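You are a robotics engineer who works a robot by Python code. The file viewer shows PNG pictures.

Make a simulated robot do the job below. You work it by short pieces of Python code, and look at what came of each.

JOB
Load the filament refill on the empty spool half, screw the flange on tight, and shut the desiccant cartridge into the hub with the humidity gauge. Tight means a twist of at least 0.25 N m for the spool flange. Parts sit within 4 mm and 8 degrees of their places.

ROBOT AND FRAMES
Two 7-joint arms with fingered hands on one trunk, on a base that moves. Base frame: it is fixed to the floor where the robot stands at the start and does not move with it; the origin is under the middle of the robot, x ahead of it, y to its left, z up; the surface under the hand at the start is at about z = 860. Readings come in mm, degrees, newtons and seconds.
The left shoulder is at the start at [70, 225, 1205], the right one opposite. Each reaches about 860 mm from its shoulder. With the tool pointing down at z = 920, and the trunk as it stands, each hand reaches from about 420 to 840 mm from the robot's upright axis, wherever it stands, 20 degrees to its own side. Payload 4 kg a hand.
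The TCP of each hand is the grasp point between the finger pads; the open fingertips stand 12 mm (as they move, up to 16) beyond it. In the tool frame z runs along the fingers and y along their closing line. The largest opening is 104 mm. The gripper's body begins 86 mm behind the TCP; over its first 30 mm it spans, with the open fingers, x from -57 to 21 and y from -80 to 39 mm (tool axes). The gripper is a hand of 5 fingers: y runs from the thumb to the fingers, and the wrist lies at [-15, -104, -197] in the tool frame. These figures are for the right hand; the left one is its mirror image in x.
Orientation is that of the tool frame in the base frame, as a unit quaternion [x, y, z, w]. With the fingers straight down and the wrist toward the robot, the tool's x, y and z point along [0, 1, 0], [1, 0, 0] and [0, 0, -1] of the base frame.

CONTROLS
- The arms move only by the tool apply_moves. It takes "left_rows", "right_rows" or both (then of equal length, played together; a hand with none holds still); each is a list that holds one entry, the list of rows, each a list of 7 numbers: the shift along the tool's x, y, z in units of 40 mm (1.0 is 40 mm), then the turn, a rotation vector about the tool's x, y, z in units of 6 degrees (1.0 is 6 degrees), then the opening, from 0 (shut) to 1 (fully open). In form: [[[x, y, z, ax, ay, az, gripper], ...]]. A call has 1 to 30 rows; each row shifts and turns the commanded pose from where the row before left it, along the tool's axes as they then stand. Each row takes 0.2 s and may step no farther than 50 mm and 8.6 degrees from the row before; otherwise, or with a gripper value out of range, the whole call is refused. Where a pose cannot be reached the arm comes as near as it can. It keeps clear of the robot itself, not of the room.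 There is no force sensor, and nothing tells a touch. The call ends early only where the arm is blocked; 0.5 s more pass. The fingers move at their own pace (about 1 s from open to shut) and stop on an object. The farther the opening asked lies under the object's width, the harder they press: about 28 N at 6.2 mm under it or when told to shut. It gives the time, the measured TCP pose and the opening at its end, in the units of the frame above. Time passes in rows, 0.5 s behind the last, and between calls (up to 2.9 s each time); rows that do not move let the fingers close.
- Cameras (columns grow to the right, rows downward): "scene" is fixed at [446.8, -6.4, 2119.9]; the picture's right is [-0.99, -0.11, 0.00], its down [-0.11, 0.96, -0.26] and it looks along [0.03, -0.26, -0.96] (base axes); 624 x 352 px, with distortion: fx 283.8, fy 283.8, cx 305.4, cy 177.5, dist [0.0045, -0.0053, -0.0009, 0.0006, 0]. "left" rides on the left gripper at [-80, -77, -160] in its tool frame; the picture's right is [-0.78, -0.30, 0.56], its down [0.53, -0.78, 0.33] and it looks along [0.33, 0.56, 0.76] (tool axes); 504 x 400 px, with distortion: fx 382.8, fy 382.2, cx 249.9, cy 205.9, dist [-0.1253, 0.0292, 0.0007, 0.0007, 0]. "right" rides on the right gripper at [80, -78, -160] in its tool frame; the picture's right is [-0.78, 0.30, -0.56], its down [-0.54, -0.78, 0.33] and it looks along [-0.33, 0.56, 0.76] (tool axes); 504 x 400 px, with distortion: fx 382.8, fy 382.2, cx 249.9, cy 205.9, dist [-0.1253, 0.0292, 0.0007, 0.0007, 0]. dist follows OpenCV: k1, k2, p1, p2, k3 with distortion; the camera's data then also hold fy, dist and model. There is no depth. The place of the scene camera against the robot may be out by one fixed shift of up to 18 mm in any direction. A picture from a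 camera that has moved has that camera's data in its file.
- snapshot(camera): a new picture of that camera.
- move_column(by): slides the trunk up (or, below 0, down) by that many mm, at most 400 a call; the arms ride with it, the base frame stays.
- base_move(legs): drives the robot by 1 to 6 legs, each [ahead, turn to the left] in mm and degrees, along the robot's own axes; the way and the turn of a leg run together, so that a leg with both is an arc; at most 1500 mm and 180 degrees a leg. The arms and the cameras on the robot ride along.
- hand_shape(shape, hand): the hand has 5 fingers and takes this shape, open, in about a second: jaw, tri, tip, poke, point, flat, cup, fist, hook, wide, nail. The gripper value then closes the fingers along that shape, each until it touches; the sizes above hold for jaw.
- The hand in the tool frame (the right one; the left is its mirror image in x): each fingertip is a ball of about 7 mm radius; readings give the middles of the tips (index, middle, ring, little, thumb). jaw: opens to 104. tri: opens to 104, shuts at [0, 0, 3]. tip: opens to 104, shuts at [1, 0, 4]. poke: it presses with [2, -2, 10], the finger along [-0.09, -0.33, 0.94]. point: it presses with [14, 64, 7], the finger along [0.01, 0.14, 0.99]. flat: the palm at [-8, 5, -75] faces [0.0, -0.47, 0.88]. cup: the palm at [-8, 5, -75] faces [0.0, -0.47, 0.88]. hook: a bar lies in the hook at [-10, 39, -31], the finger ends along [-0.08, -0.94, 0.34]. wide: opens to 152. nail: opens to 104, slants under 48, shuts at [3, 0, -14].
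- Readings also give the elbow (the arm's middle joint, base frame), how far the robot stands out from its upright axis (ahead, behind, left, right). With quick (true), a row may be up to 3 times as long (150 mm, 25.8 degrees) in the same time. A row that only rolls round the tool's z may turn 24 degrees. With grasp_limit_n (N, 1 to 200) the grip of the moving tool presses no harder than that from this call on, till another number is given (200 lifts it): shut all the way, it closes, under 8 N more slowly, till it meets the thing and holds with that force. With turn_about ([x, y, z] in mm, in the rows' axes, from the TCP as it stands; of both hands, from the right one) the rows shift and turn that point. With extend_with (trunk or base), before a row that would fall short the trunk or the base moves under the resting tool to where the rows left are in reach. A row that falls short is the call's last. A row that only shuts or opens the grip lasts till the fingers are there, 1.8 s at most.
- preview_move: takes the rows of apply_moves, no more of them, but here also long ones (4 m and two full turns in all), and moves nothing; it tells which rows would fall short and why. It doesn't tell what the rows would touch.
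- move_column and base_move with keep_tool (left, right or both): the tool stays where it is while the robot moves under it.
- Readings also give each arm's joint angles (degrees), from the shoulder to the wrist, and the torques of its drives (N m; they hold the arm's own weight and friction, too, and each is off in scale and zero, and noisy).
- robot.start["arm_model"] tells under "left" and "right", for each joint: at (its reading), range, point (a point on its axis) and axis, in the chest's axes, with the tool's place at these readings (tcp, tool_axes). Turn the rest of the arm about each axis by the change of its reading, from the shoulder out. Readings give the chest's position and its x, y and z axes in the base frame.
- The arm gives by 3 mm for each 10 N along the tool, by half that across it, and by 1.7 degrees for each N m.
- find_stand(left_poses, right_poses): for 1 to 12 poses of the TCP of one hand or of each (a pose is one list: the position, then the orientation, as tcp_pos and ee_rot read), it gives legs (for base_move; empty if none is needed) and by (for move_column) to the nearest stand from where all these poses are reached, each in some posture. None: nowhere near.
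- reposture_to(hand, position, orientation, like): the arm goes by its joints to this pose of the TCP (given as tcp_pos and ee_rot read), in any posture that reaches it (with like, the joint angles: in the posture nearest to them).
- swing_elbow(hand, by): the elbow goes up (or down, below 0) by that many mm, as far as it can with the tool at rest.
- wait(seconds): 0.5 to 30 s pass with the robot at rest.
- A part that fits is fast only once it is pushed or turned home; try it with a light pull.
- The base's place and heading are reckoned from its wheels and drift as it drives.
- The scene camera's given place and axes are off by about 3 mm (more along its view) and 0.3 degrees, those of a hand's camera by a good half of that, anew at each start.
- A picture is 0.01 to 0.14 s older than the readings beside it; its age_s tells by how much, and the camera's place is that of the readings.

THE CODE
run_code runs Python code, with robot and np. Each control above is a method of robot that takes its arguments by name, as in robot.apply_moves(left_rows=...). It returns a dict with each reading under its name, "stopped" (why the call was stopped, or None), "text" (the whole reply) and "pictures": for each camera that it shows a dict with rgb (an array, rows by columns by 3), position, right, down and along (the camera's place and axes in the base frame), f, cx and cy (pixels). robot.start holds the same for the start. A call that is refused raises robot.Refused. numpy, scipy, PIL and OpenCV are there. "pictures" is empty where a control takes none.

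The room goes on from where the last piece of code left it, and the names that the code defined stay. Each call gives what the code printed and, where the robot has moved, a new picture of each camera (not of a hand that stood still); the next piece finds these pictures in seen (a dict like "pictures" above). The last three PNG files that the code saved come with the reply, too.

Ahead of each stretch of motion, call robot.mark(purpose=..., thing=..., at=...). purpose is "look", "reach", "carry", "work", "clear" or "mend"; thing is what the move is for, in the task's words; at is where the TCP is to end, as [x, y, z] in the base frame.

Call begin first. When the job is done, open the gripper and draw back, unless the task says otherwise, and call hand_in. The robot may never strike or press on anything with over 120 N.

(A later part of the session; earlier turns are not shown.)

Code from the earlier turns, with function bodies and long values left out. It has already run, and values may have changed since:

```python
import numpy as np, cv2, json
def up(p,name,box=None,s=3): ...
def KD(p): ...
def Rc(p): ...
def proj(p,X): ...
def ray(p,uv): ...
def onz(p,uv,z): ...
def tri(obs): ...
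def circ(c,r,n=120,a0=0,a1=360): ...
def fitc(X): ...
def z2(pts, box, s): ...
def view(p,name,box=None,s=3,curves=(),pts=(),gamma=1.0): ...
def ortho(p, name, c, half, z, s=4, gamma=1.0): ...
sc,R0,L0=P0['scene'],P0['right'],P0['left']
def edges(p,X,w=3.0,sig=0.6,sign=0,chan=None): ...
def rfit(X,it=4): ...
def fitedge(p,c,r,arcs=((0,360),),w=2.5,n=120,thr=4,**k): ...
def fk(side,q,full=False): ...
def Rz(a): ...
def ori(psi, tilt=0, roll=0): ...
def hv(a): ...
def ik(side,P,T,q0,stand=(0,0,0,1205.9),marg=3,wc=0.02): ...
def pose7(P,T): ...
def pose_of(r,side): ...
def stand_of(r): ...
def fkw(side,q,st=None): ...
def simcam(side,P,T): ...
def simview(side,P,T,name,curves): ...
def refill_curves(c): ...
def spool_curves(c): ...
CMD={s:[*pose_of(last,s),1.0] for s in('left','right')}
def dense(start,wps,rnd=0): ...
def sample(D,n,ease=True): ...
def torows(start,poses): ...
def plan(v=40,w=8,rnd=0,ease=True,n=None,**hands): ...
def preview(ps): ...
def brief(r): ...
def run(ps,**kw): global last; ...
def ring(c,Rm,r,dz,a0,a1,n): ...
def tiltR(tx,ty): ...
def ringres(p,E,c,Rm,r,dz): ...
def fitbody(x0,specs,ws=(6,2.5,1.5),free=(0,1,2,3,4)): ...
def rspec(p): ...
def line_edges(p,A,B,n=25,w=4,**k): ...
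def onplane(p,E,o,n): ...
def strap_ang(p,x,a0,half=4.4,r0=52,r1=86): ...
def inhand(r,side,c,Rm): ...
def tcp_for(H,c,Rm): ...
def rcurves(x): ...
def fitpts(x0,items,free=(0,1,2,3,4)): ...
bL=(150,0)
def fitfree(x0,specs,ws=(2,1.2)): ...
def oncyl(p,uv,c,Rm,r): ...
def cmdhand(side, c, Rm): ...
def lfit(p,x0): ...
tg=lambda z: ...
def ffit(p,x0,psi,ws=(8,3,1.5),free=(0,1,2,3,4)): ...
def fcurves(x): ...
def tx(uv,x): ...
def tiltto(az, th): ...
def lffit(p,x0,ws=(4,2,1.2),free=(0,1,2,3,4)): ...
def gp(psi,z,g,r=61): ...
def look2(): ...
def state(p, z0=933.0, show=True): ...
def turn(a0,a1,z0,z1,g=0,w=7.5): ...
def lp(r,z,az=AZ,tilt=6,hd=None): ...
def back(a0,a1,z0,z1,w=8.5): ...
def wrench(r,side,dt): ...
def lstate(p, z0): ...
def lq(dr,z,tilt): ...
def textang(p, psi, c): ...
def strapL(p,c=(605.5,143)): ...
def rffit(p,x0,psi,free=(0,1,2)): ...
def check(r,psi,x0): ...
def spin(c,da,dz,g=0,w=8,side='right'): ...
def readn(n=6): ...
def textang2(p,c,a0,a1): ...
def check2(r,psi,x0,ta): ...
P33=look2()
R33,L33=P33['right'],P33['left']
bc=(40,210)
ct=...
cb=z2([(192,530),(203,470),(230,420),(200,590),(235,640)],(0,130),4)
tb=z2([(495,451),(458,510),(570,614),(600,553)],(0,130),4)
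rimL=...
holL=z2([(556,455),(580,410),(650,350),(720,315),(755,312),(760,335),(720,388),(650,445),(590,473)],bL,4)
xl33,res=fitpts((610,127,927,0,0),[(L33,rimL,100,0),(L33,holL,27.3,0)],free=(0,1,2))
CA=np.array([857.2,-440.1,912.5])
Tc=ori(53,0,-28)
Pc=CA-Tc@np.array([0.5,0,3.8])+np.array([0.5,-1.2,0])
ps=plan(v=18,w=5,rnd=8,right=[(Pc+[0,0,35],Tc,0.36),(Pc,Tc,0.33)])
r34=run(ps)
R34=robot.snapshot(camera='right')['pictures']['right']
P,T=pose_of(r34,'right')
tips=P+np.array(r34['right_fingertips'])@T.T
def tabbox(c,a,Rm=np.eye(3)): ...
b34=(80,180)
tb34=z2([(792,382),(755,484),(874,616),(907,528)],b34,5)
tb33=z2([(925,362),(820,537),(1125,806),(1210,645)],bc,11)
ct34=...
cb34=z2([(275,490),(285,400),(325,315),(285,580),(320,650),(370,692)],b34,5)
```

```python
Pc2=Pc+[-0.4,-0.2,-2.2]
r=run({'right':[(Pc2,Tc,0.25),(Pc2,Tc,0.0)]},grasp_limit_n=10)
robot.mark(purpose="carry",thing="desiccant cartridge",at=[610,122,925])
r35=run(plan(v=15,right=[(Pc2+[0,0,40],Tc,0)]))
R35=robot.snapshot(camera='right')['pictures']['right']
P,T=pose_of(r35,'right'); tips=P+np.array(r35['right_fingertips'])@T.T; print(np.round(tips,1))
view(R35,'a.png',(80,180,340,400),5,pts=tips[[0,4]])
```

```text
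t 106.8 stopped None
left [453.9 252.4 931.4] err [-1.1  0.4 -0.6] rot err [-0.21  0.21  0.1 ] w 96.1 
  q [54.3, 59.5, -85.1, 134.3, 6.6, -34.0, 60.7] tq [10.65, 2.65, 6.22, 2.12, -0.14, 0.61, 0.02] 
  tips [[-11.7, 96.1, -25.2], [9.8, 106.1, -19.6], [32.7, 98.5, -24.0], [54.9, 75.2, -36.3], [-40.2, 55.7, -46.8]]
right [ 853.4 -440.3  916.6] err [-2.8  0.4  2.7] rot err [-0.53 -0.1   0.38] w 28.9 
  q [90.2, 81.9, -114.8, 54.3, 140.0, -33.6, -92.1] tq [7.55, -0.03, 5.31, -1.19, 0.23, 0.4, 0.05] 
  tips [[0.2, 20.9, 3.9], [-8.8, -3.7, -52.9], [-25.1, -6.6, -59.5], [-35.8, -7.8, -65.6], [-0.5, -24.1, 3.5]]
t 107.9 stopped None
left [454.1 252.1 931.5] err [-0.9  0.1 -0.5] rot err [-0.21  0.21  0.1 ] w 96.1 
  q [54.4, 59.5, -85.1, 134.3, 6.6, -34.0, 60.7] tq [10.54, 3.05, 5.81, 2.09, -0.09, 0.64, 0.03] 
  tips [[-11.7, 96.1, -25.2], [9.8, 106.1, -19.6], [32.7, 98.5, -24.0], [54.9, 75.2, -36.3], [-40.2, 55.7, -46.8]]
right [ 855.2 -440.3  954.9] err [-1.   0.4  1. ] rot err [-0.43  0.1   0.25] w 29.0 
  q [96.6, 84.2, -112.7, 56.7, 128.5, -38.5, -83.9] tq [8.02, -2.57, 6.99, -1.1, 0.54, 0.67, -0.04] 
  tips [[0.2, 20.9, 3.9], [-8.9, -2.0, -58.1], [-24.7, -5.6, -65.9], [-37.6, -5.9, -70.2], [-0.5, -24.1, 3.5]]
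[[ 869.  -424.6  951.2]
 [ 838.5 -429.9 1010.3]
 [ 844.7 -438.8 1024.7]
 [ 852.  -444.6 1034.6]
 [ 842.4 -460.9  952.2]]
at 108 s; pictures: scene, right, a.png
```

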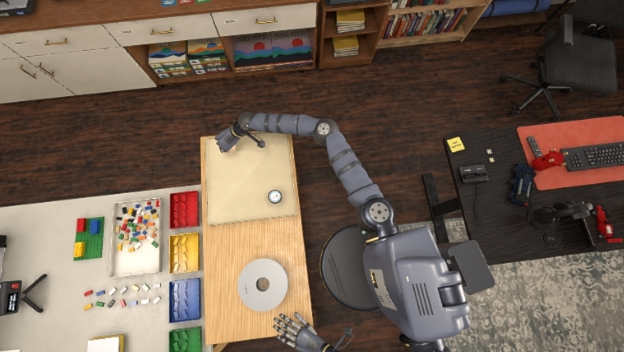

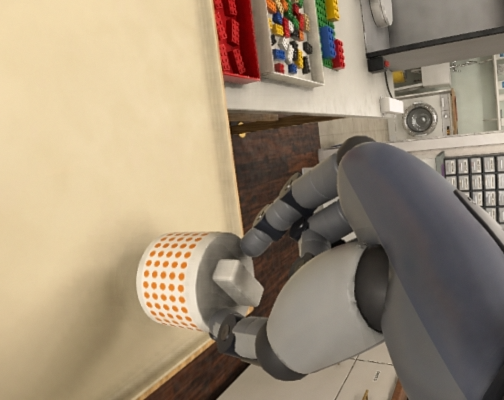

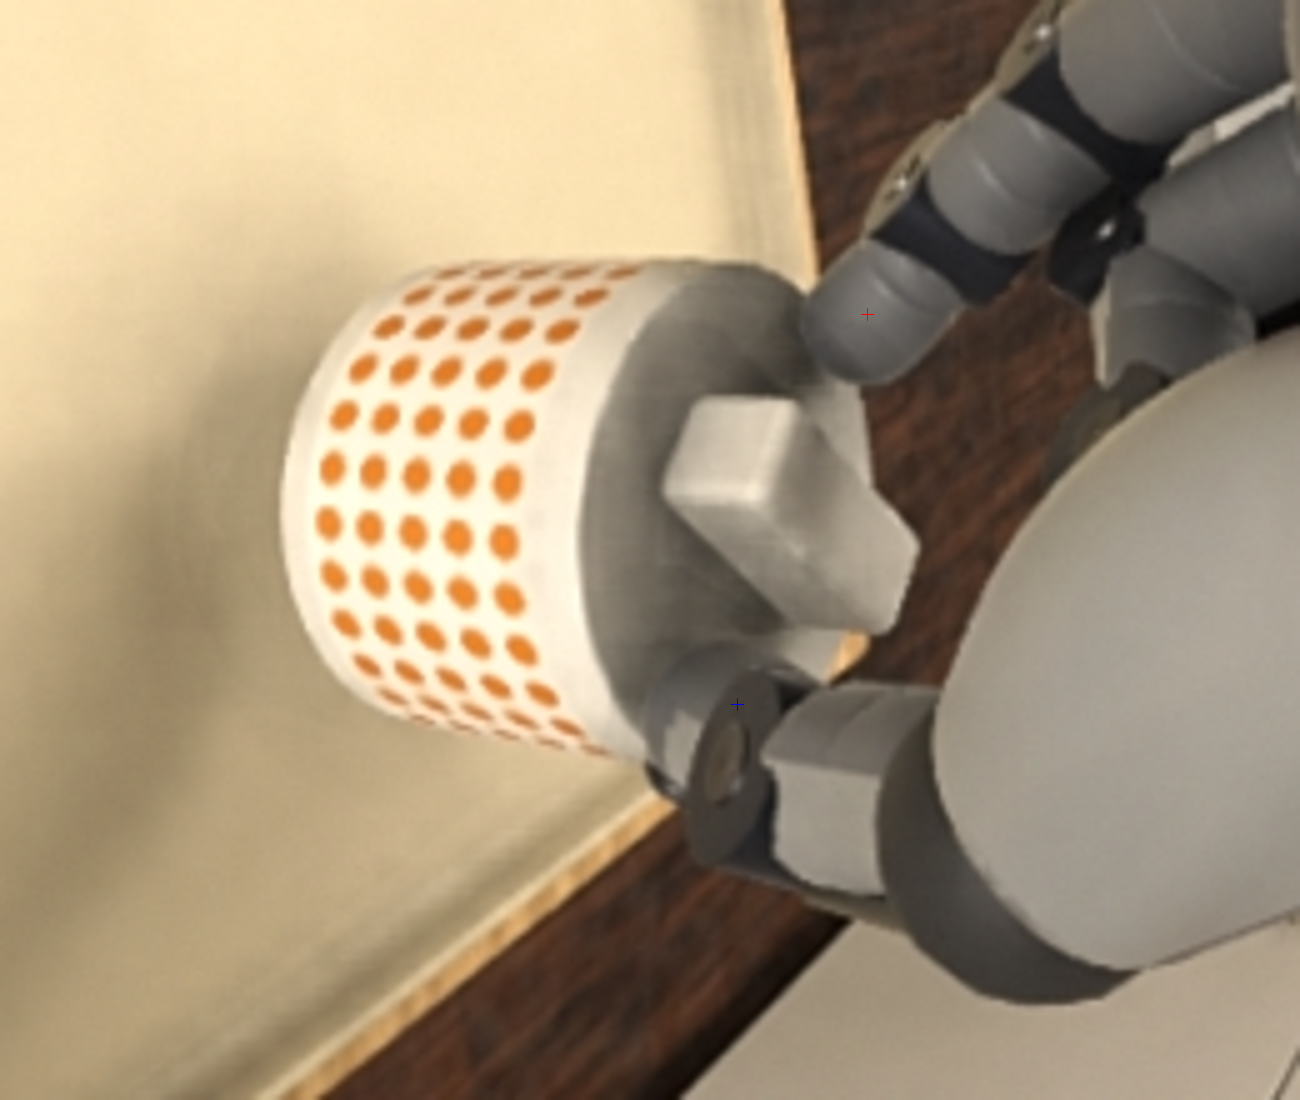

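```python
ct35=z2([(705,262),(760,268),(805,305),(866,410),(872,470),(838,660),(625,725),(592,640),(580,540),(596,430),(635,330),(665,285)],b34,5)
cb35=z2([(281,500),(290,420),(320,345),(365,298),(290,585),(325,660),(375,705)],b34,5)
x34,res=fitpts((856,-442,905.5,0,0),[(R34,ct34,26,0),(R34,cb34,26,-39.5)]); print(np.round(x34,2),res)
x35,res=fitpts((856,-442,943,0,0),[(R35,ct35,26,0),(R35,cb35,26,-39.5)]); print(np.round(x35,2),res)
q=(tips[[0,4]]-x35[:3])@tiltR(*x35[3:]); print(np.round(q,1),np.linalg.norm(q[:,:2],axis=1))
view(R35,'a.png',(80,180,340,400),5,curves=[ring(x35[:3],tiltR(*x35[3:]),26,dz,0,360,120) for dz in(0,-39.5)]+[ring(x35[:3],tiltR(*x35[3:]),15,7,0,360,120)],pts=tips[[0,4]])
view(seen['scene'],'b.png',(200,115,280,175),12)
```

```text
[ 853.64 -441.78  907.03    0.      1.25] [ 0.4  0.8 -0.   0.1 -1.   0.1  0.1  0.2  0.2 -0.2 -0.1  0.2 -0.6 -0.7
  0.   0.3  0.5]
[ 8.5401e+02 -4.4444e+02  9.4467e+02 -4.6000e-01 -7.0000e-02] [-0.6  1.2  2.1 -0.9 -0.7 -0.7 -0.6  0.4  0.4  0.8  0.2 -1.   0.  -0.7
 -1.1 -0.1  0.2  0.6  0.7]
[[ 15.   19.8   6.7]
 [-11.6 -16.5   7.4]] [24.86208345 20.14697536]
at 108 s; pictures: a.png, b.png
```

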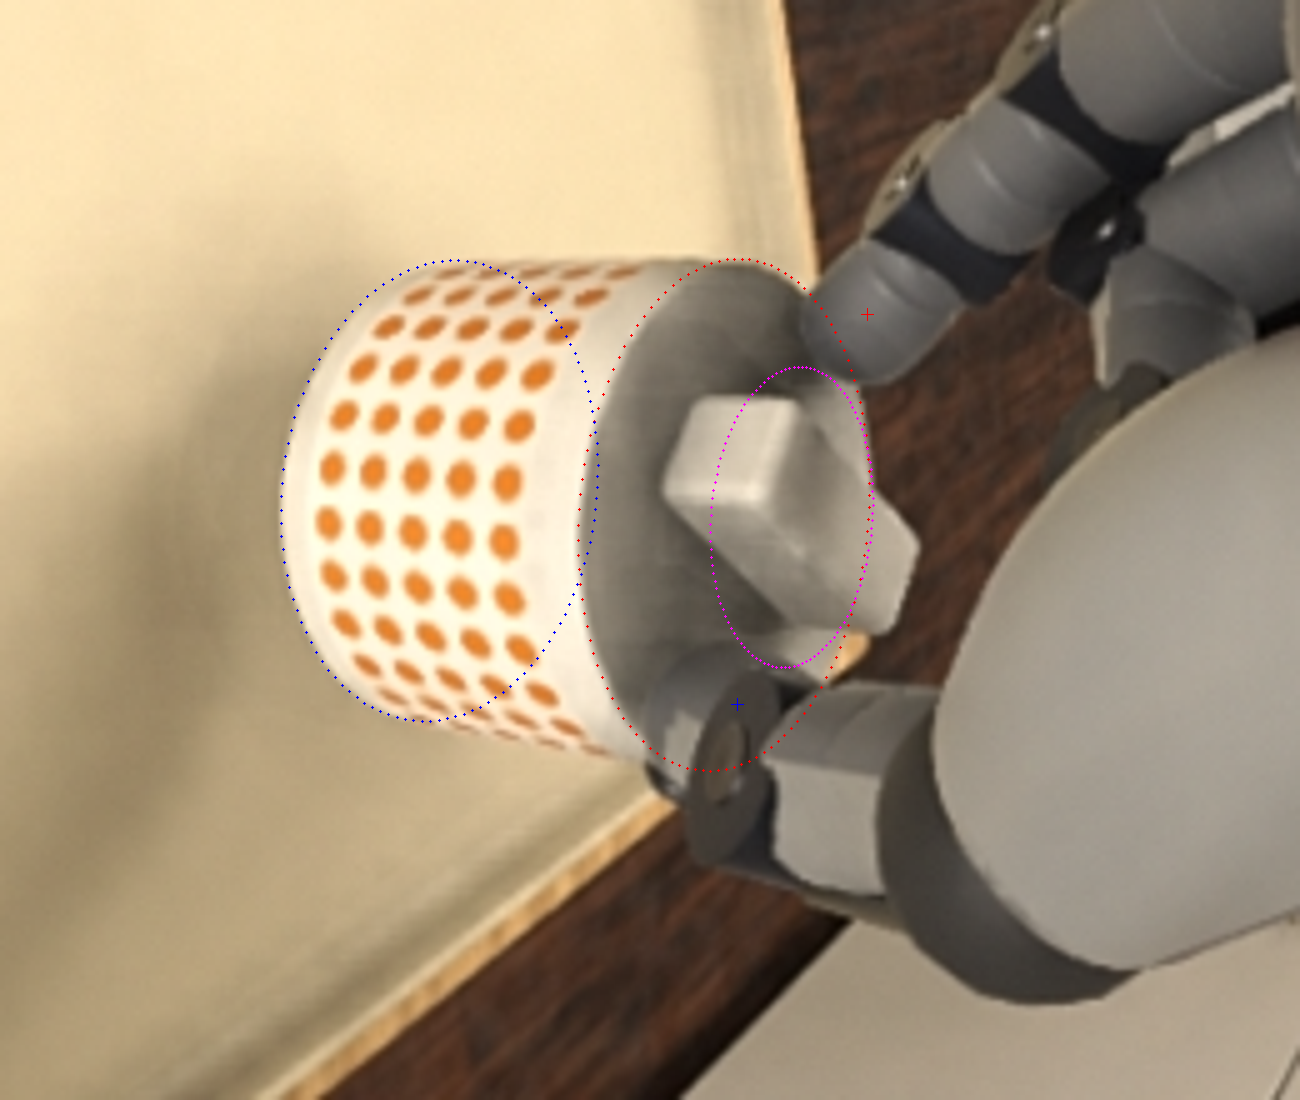

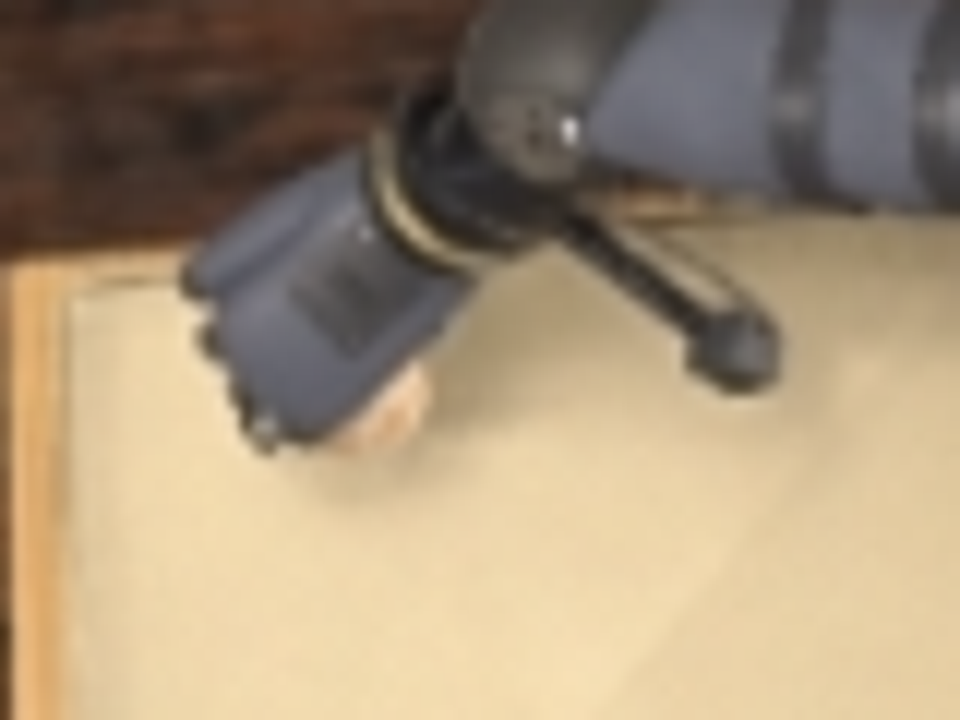

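```python
H=cmdhand('right',x35[:3],tiltR(*x35[3:]))
c0=x35[:3]; c1=np.array([611,122,979.]); wps=[]
for s,z in((0.05,975),(0.25,998),(0.5,1003),(0.85,998),(1,990),(1,979)):
    c=c0+(c1-c0)*s; c[2]=z; wps.append((*tcp_for(H,c,Rz(50*min(1,s*1.1))),0))
ps=plan(v=42,w=6,rnd=20,right=wps); preview(ps)
```

```text
17 rows: every row is in reach
right fingertips at the last pose, as now bent (base frame): [[604.0, 149.0, 983.0], [588.0, 120.0, 1043.0], [600.0, 119.0, 1056.0], [609.0, 121.0, 1066.0], [614.0, 104.0, 984.0]]
at 108 s; pictures: scene
```

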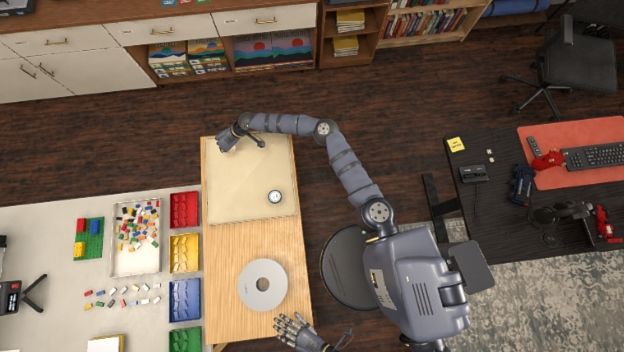

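```python
r36=run(ps)
P36=look2()
view(P36['right'],'a.png',(20,170,340,400),4)
view(P36['left'],'b.png',(250,20,370,130),10)
```

```text
t 111.8 stopped None
left [454.2 252.  931.5] err [-0.8  0.  -0.5] rot err [-0.21  0.21  0.1 ] w 96.1 
  q [54.3, 59.5, -84.9, 134.4, 6.9, -34.1, 60.4] tq [10.42, 3.56, 5.7, 2.18, -0.17, 0.64, -0.04] 
  tips [[-11.7, 96.1, -25.2], [9.8, 106.1, -19.6], [32.7, 98.5, -24.0], [54.9, 75.2, -36.3], [-40.2, 55.7, -46.8]]
right [607.5 126.7 987. ] err [-2.1  0.6 -1.2] rot err [-0.22 -0.24  0.15] w 29.0 
  q [101.6, 51.9, -110.8, 120.5, 65.6, -35.7, -6.1] tq [13.25, -0.64, 7.28, 0.3, -0.35, 0.86, 0.01] 
  tips [[0.2, 20.9, 3.9], [-8.9, -2.0, -58.1], [-24.8, -3.0, -66.8], [-37.6, -5.9, -70.2], [-0.5, -24.1, 3.5]]
at 112 s; pictures: scene, right, a.png, b.png
```

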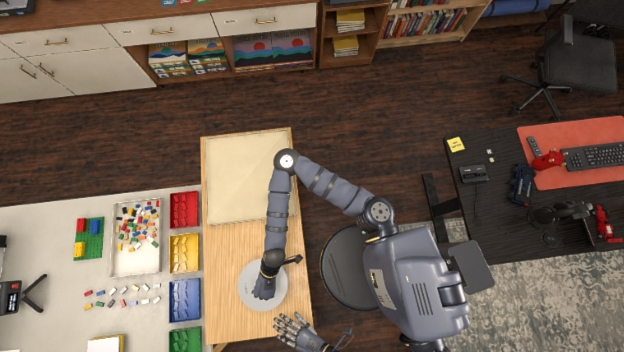

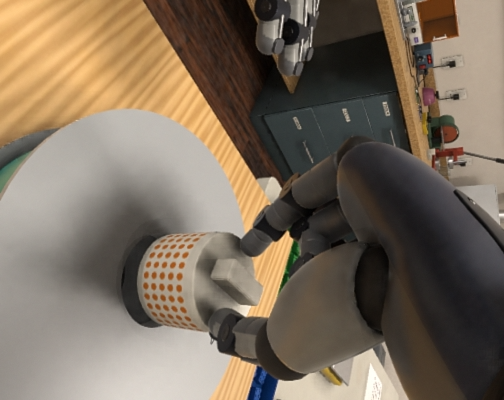

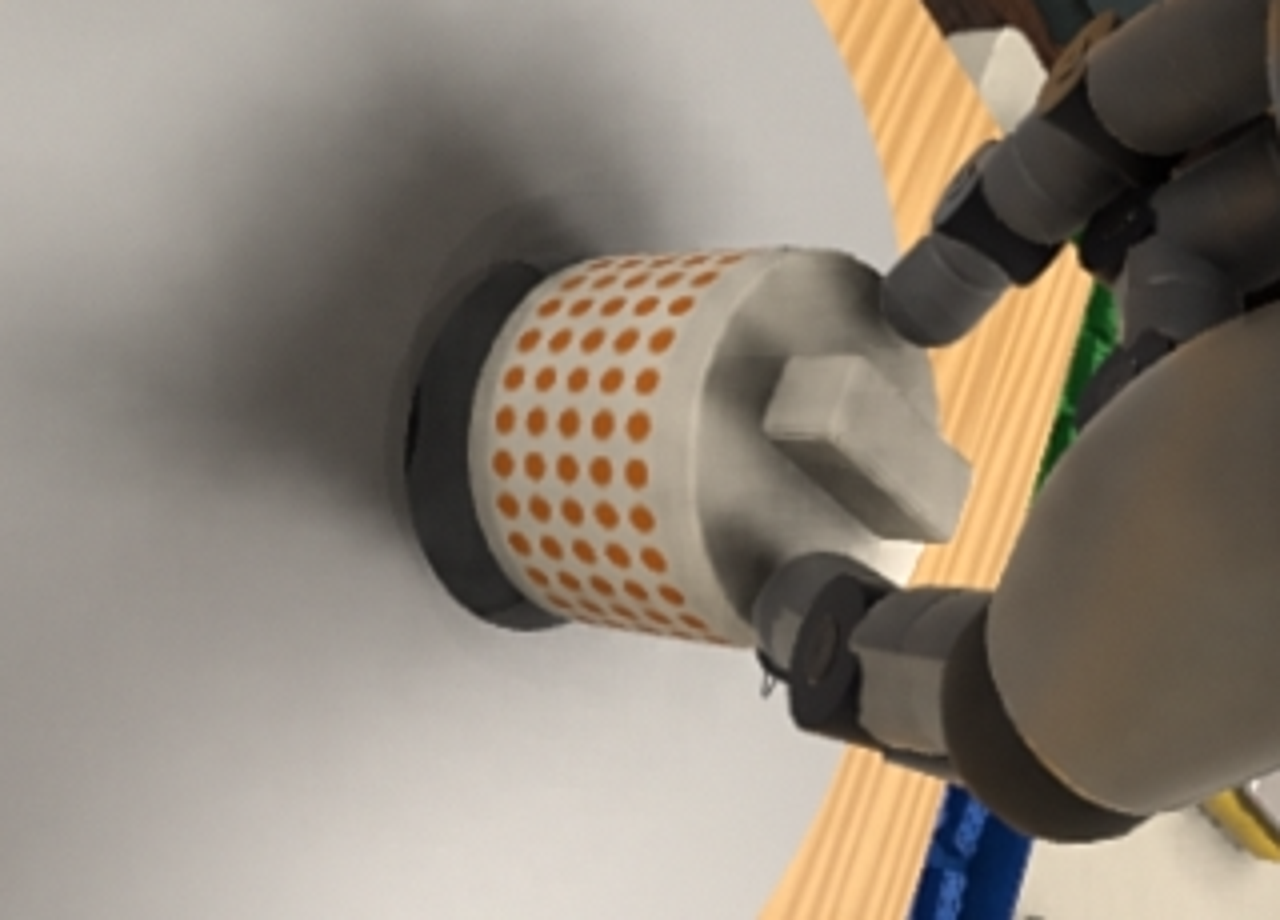

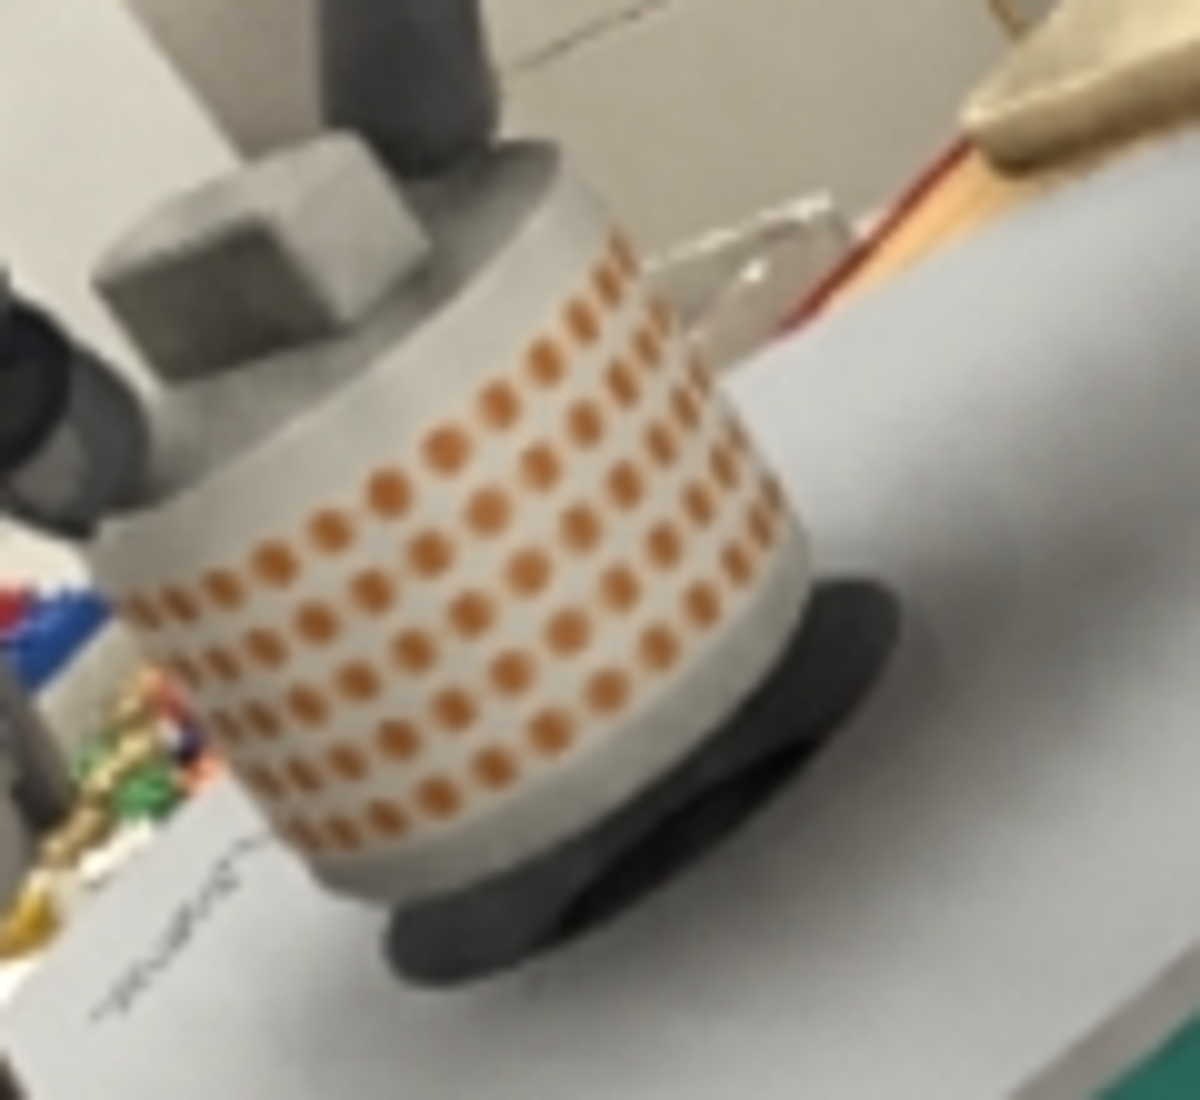

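```python
R36,L36=P36['right'],P36['left']
bR=(20,170); bL2=(250,20)
# right camera
holeR=z2([(512,260),(470,290),(430,360),(408,440),(412,520),(440,585),(480,620),(525,631),(562,624)],bR,4)
rimR=np.vstack([z2([(815,0),(862,100),(890,200),(845,750),(805,840),(762,915)],bR,4),[(60,128),(100,111),(140,110),(180,124)]])
xh,res=fitpts((611,122,926.3,0,0),[(R36,holeR,27.3,0),(R36,rimR,100,0)],free=(0,1,2)); print('R hole',np.round(xh,2),res)
xh,rs,_=fitbody(xh,[(R36,100,0,-15,10,dict(thr=2)),(R36,100,0,62,160,dict(thr=2)),(R36,27.3,0,140,300,dict(thr=2))],ws=(2,1.2),free=(0,1,2)); print('R hole',np.round(xh,2),rs)
ctR=z2([(805,250),(845,255),(882,280),(930,365),(938,425),(912,575),(735,610),(706,550),(696,470),(708,380),(738,305),(768,268)],bR,4)
cbR=z2([(468,445),(476,385),(500,325),(535,280),(477,520),(505,578),(545,610)],bR,4)
xc,res=fitpts((609,122.5,978,0,0),[(R36,ctR,26,0),(R36,cbR,26,-39.5)]); print('R cart',np.round(xc,2),res)
# left camera
holeL=z2([(388,920),(390,965),(435,988),(500,975),(600,925),(720,840),(830,735),(893,640),(897,600),(860,578),(815,582)],bL2,10)
xhl,res=fitpts((611,121,926.3,0,0),[(L36,holeL,27.3,0)],free=(0,1)); print('L hole',np.round(xhl,2),res)
def sil(p,pts,c,Rm,r):  # signed distance of sight rays from the axis, minus r
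    d=ray(p,pts); n=np.cross(d,Rm[:,2]); n/=np.linalg.norm(n,axis=1,keepdims=True); return ((np.array(c)-p['position'])*n).sum(1)
sL=z2([(105,585),(160,660),(225,760),(290,845),(590,195),(650,285),(715,385),(780,490)],bL2,10)
sR=z2([(620,253),(700,250),(770,247),(600,624),(660,635),(730,646)],bR,4)
print('L silhouette vs hole axis',np.round(sil(L36,sL,xhl[:3],np.eye(3),26),1))
print('R silhouette vs hole axis',np.round(sil(R36,sR,xh[:3],np.eye(3),26),1))
for p,c in((L36,xhl),(R36,xh)):
    d=c[:3]-p['position']; n=np.cross(d,[0,0,1]); print('normal',np.round(n/np.linalg.norm(n),2))
view(R36,'a.png',(20,170,340,400),4,curves=[circ(xh[:3],27.3),circ(xh[:3],100)]+[ring(xc[:3],tiltR(*xc[3:]),26,dz,0,360,120) for dz in(0,-39.5)])
view(L36,'b.png',(250,20,370,130),10,curves=[circ(xhl[:3],27.3),circ(xhl[:3]+[0,0,12],26),circ(xhl[:3]+[0,0,51.5],26)])
```

```text
R hole [610.71 123.05 927.57   0.     0.  ] [-0.9 -0.5  1.   0.5 -0.1 -0.5 -0.3  0.1  0.3 -0.5 -0.6 -0.2  0.3  0.1
 -0.2 -0.6  0.1  1.2  0.3]
R hole [610.74 123.15 927.36   0.     0.  ] [(8, -0.15, 0.42), (38, -0.04, 0.3), (64, -0.01, 0.45)]
R cart [ 6.0942e+02  1.2436e+02  9.7692e+02  3.9000e-01 -1.9200e+00] [-0.1  0.9  1.1 -0.3 -0.2 -0.8  0.2 -0.2  0.2  0.4 -0.1 -0.5  0.2  0.
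 -0.3 -1.   0.1 -0.1  0.5]
L hole [611.64 120.26 926.3    0.     0.  ] [-0.4  0.  -0.2 -0.3 -0.   0.2  0.2 -0.1 -0.3 -0.1 -0.1]
L silhouette vs hole axis [ 26.2  26.5  27.4  27.6 -25.7 -25.5 -25.2 -24.6]
R silhouette vs hole axis [ 27.5  27.8  28.  -24.5 -24.6 -24.5]
normal [-0.33 -0.94  0.  ]
normal [ 0.64 -0.77  0.  ]
at 112 s; pictures: a.png, b.png
```

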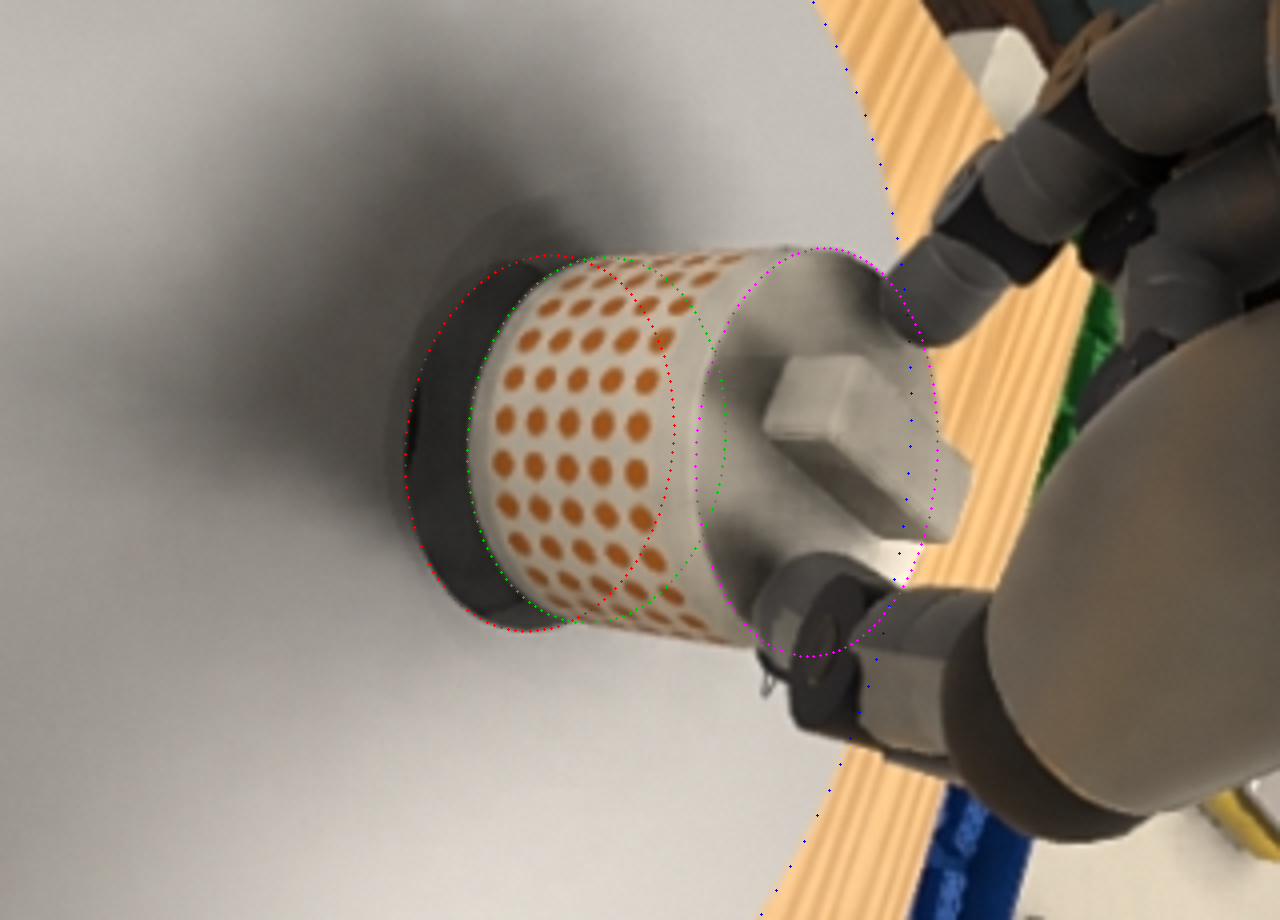

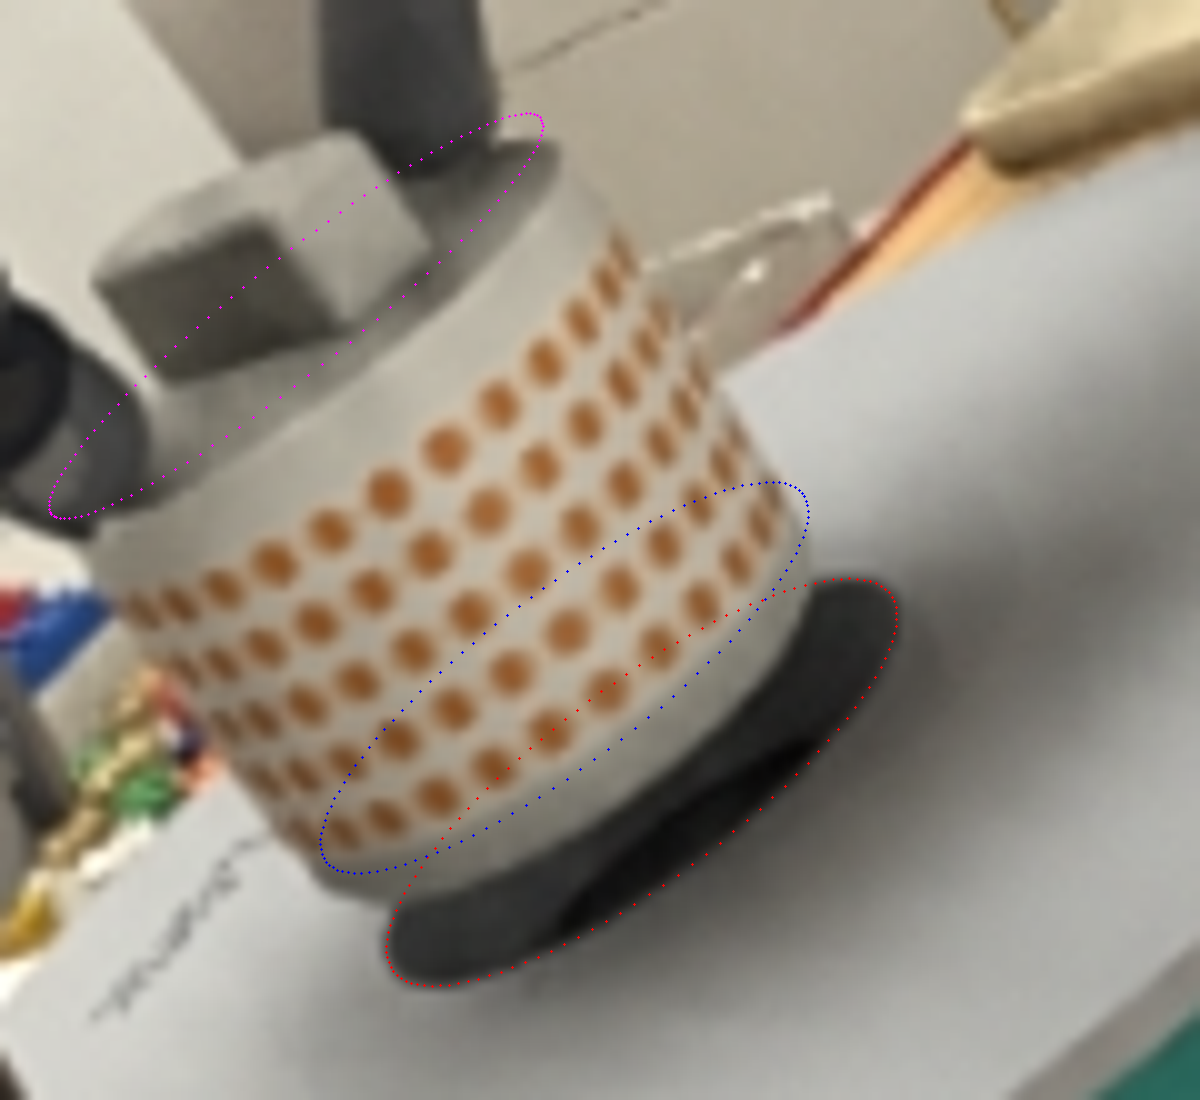

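```python
Rm=tiltR(1.0,-2.1); cb=np.array([xh[0]-0.3,xh[1]+1.7,937.0]); ctop_=cb+39.5*Rm[:,2]
H=cmdhand('right',ctop_,Rm)
tg=lambda z:(*tcp_for(H,(xh[0],xh[1],z),np.eye(3)),0)
robot.mark(purpose="carry",thing="desiccant cartridge",at=list(map(float,tg(927.5)[0])))
ps=plan(v=6,w=2,rnd=2,right=[tg(972),tg(958)]); ps2=None
r37=run(ps)
P37=look2()
view(P37['right'],'a.png',(20,170,340,400),4)
view(P37['left'],'b.png',(250,20,370,130),8)
```

```text
t 113.2 stopped None
left [454.1 252.3 931.4] err [-0.9  0.3 -0.6] rot err [-0.21  0.21  0.1 ] w 96.1 
  q [54.3, 59.5, -84.9, 134.4, 6.9, -34.1, 60.5] tq [10.49, 3.23, 5.12, 1.91, -0.13, 0.65, 0.03] 
  tips [[-11.7, 96.1, -25.2], [9.8, 106.1, -19.6], [32.7, 98.5, -24.0], [54.9, 75.2, -36.3], [-40.2, 55.7, -46.8]]
right [610.1 125.1 967.5] err [-1.7 -0.2 -2.2] rot err [-0.02 -0.05 -0.09] w 29.0 
  q [99.7, 51.3, -111.6, 118.4, 67.0, -34.5, -7.4] tq [12.78, -0.42, 7.57, 0.21, -0.32, 0.87, 0.02] 
  tips [[0.2, 20.9, 3.9], [-8.9, -2.0, -58.1], [-24.8, -3.0, -66.8], [-37.6, -5.9, -70.2], [-0.5, -24.1, 3.5]]
at 113 s; pictures: scene, right, a.png, b.png
```

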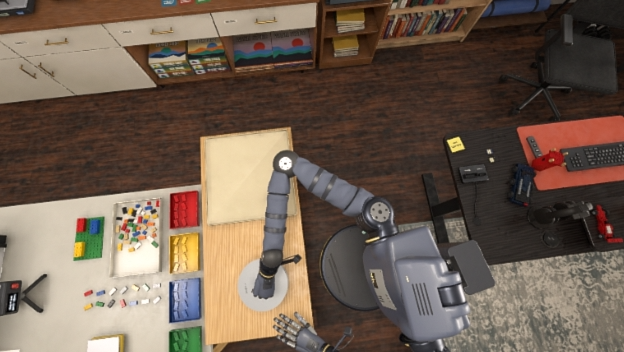

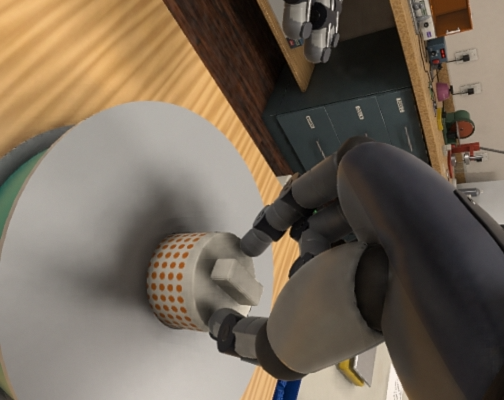

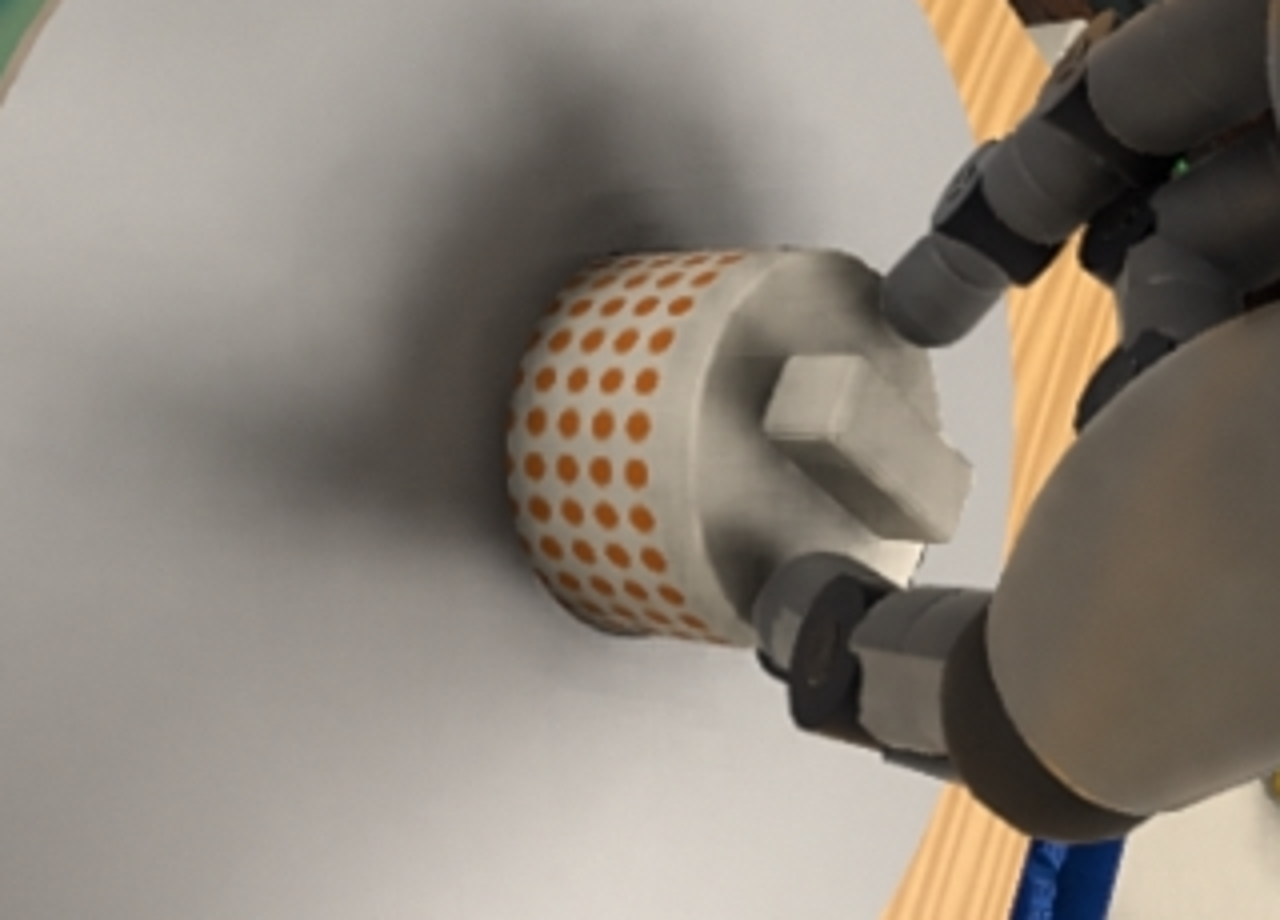

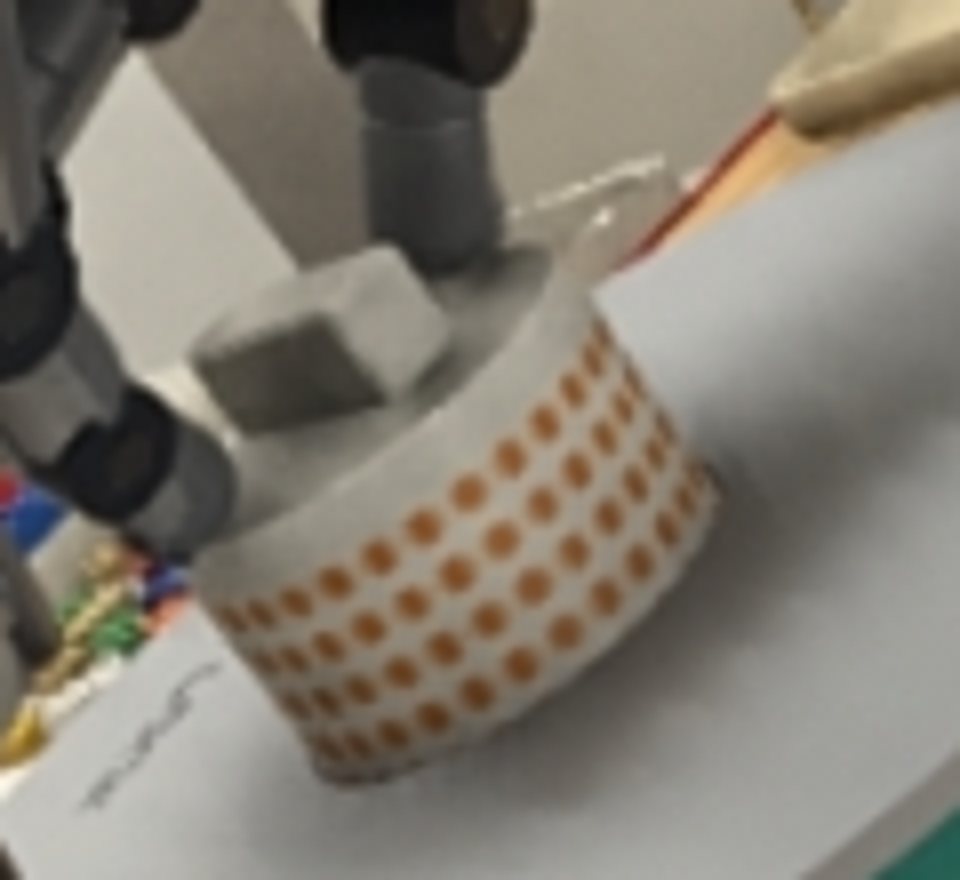

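```python
ps=plan(v=8,w=2,right=[tg(929.5)]); r=run(ps)
Pa=look2()
P,T,_=CMD['right']
robot.mark(purpose="clear",thing="desiccant cartridge",at=list(map(float,P+[0,0,30])))
r38=run({'right':[(P+[0,0,0.5],T,0.36),(P+[0,0,2],T,0.42),(P+[0,0,8],T,0.45)]})
P38=look2()
view(Pa['left'],'a.png',(250,20,370,130),7)
view(P38['right'],'b.png',(20,170,340,400),4,gamma=0.7)
view(P38['left'],'c.png',(250,20,370,130),7,gamma=0.7)
```

```text
t 114.7 stopped None
left [454.3 252.3 931.2] err [-0.7  0.3 -0.8] rot err [-0.21  0.21  0.1 ] w 96.1 
  q [53.3, 59.3, -84.8, 133.8, 5.7, -33.6, 60.8] tq [11.33, 3.82, 5.9, 2.14, 0.05, 0.56, 0.01] 
  tips [[-11.7, 96.1, -25.2], [9.8, 106.1, -19.6], [32.7, 98.5, -24.0], [54.9, 75.2, -36.3], [-40.2, 55.7, -46.8]]
right [610.1 125.6 938.6] err [-1.7  0.3 -2.6] rot err [-0.02 -0.05 -0.09] w 29.0 
  q [95.1, 50.4, -112.7, 117.0, 60.1, -32.0, -4.2] tq [13.0, -0.17, 7.74, 0.98, -0.32, 0.79, 0.03] 
  tips [[0.2, 20.9, 3.9], [-8.9, -2.0, -58.1], [-24.8, -3.0, -66.8], [-37.6, -5.9, -70.2], [-0.5, -24.1, 3.5]]
t 116.4 stopped None
left [454.  252.4 931.4] err [-1.   0.4 -0.6] rot err [-0.21  0.21  0.1 ] w 96.1 
  q [53.3, 59.3, -84.8, 133.8, 5.8, -33.7, 60.8] tq [10.22, 2.79, 6.5, 2.2, -0.09, 0.67, 0.06] 
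  tips [[-11.7, 96.1, -25.2], [9.8, 106.1, -19.6], [32.7, 98.5, -24.0], [54.9, 75.2, -36.3], [-40.2, 55.7, -46.8]]
right [609.1 125.8 948. ] err [-2.7  0.5 -1.2] rot err [-0.02 -0.05 -0.09] w 45.1 
  q [96.3, 50.7, -112.4, 117.5, 61.8, -32.7, -4.9] tq [13.1, -0.14, 7.31, 0.62, -0.12, 0.66, -0.01] 
  tips [[0.0, 29.9, 3.9], [-8.2, -3.1, -47.3], [-25.3, -6.5, -55.2], [-35.3, -7.7, -62.4], [0.1, -30.9, 3.1]]
at 116 s; pictures: scene, right, a.png, b.png, c.png
```

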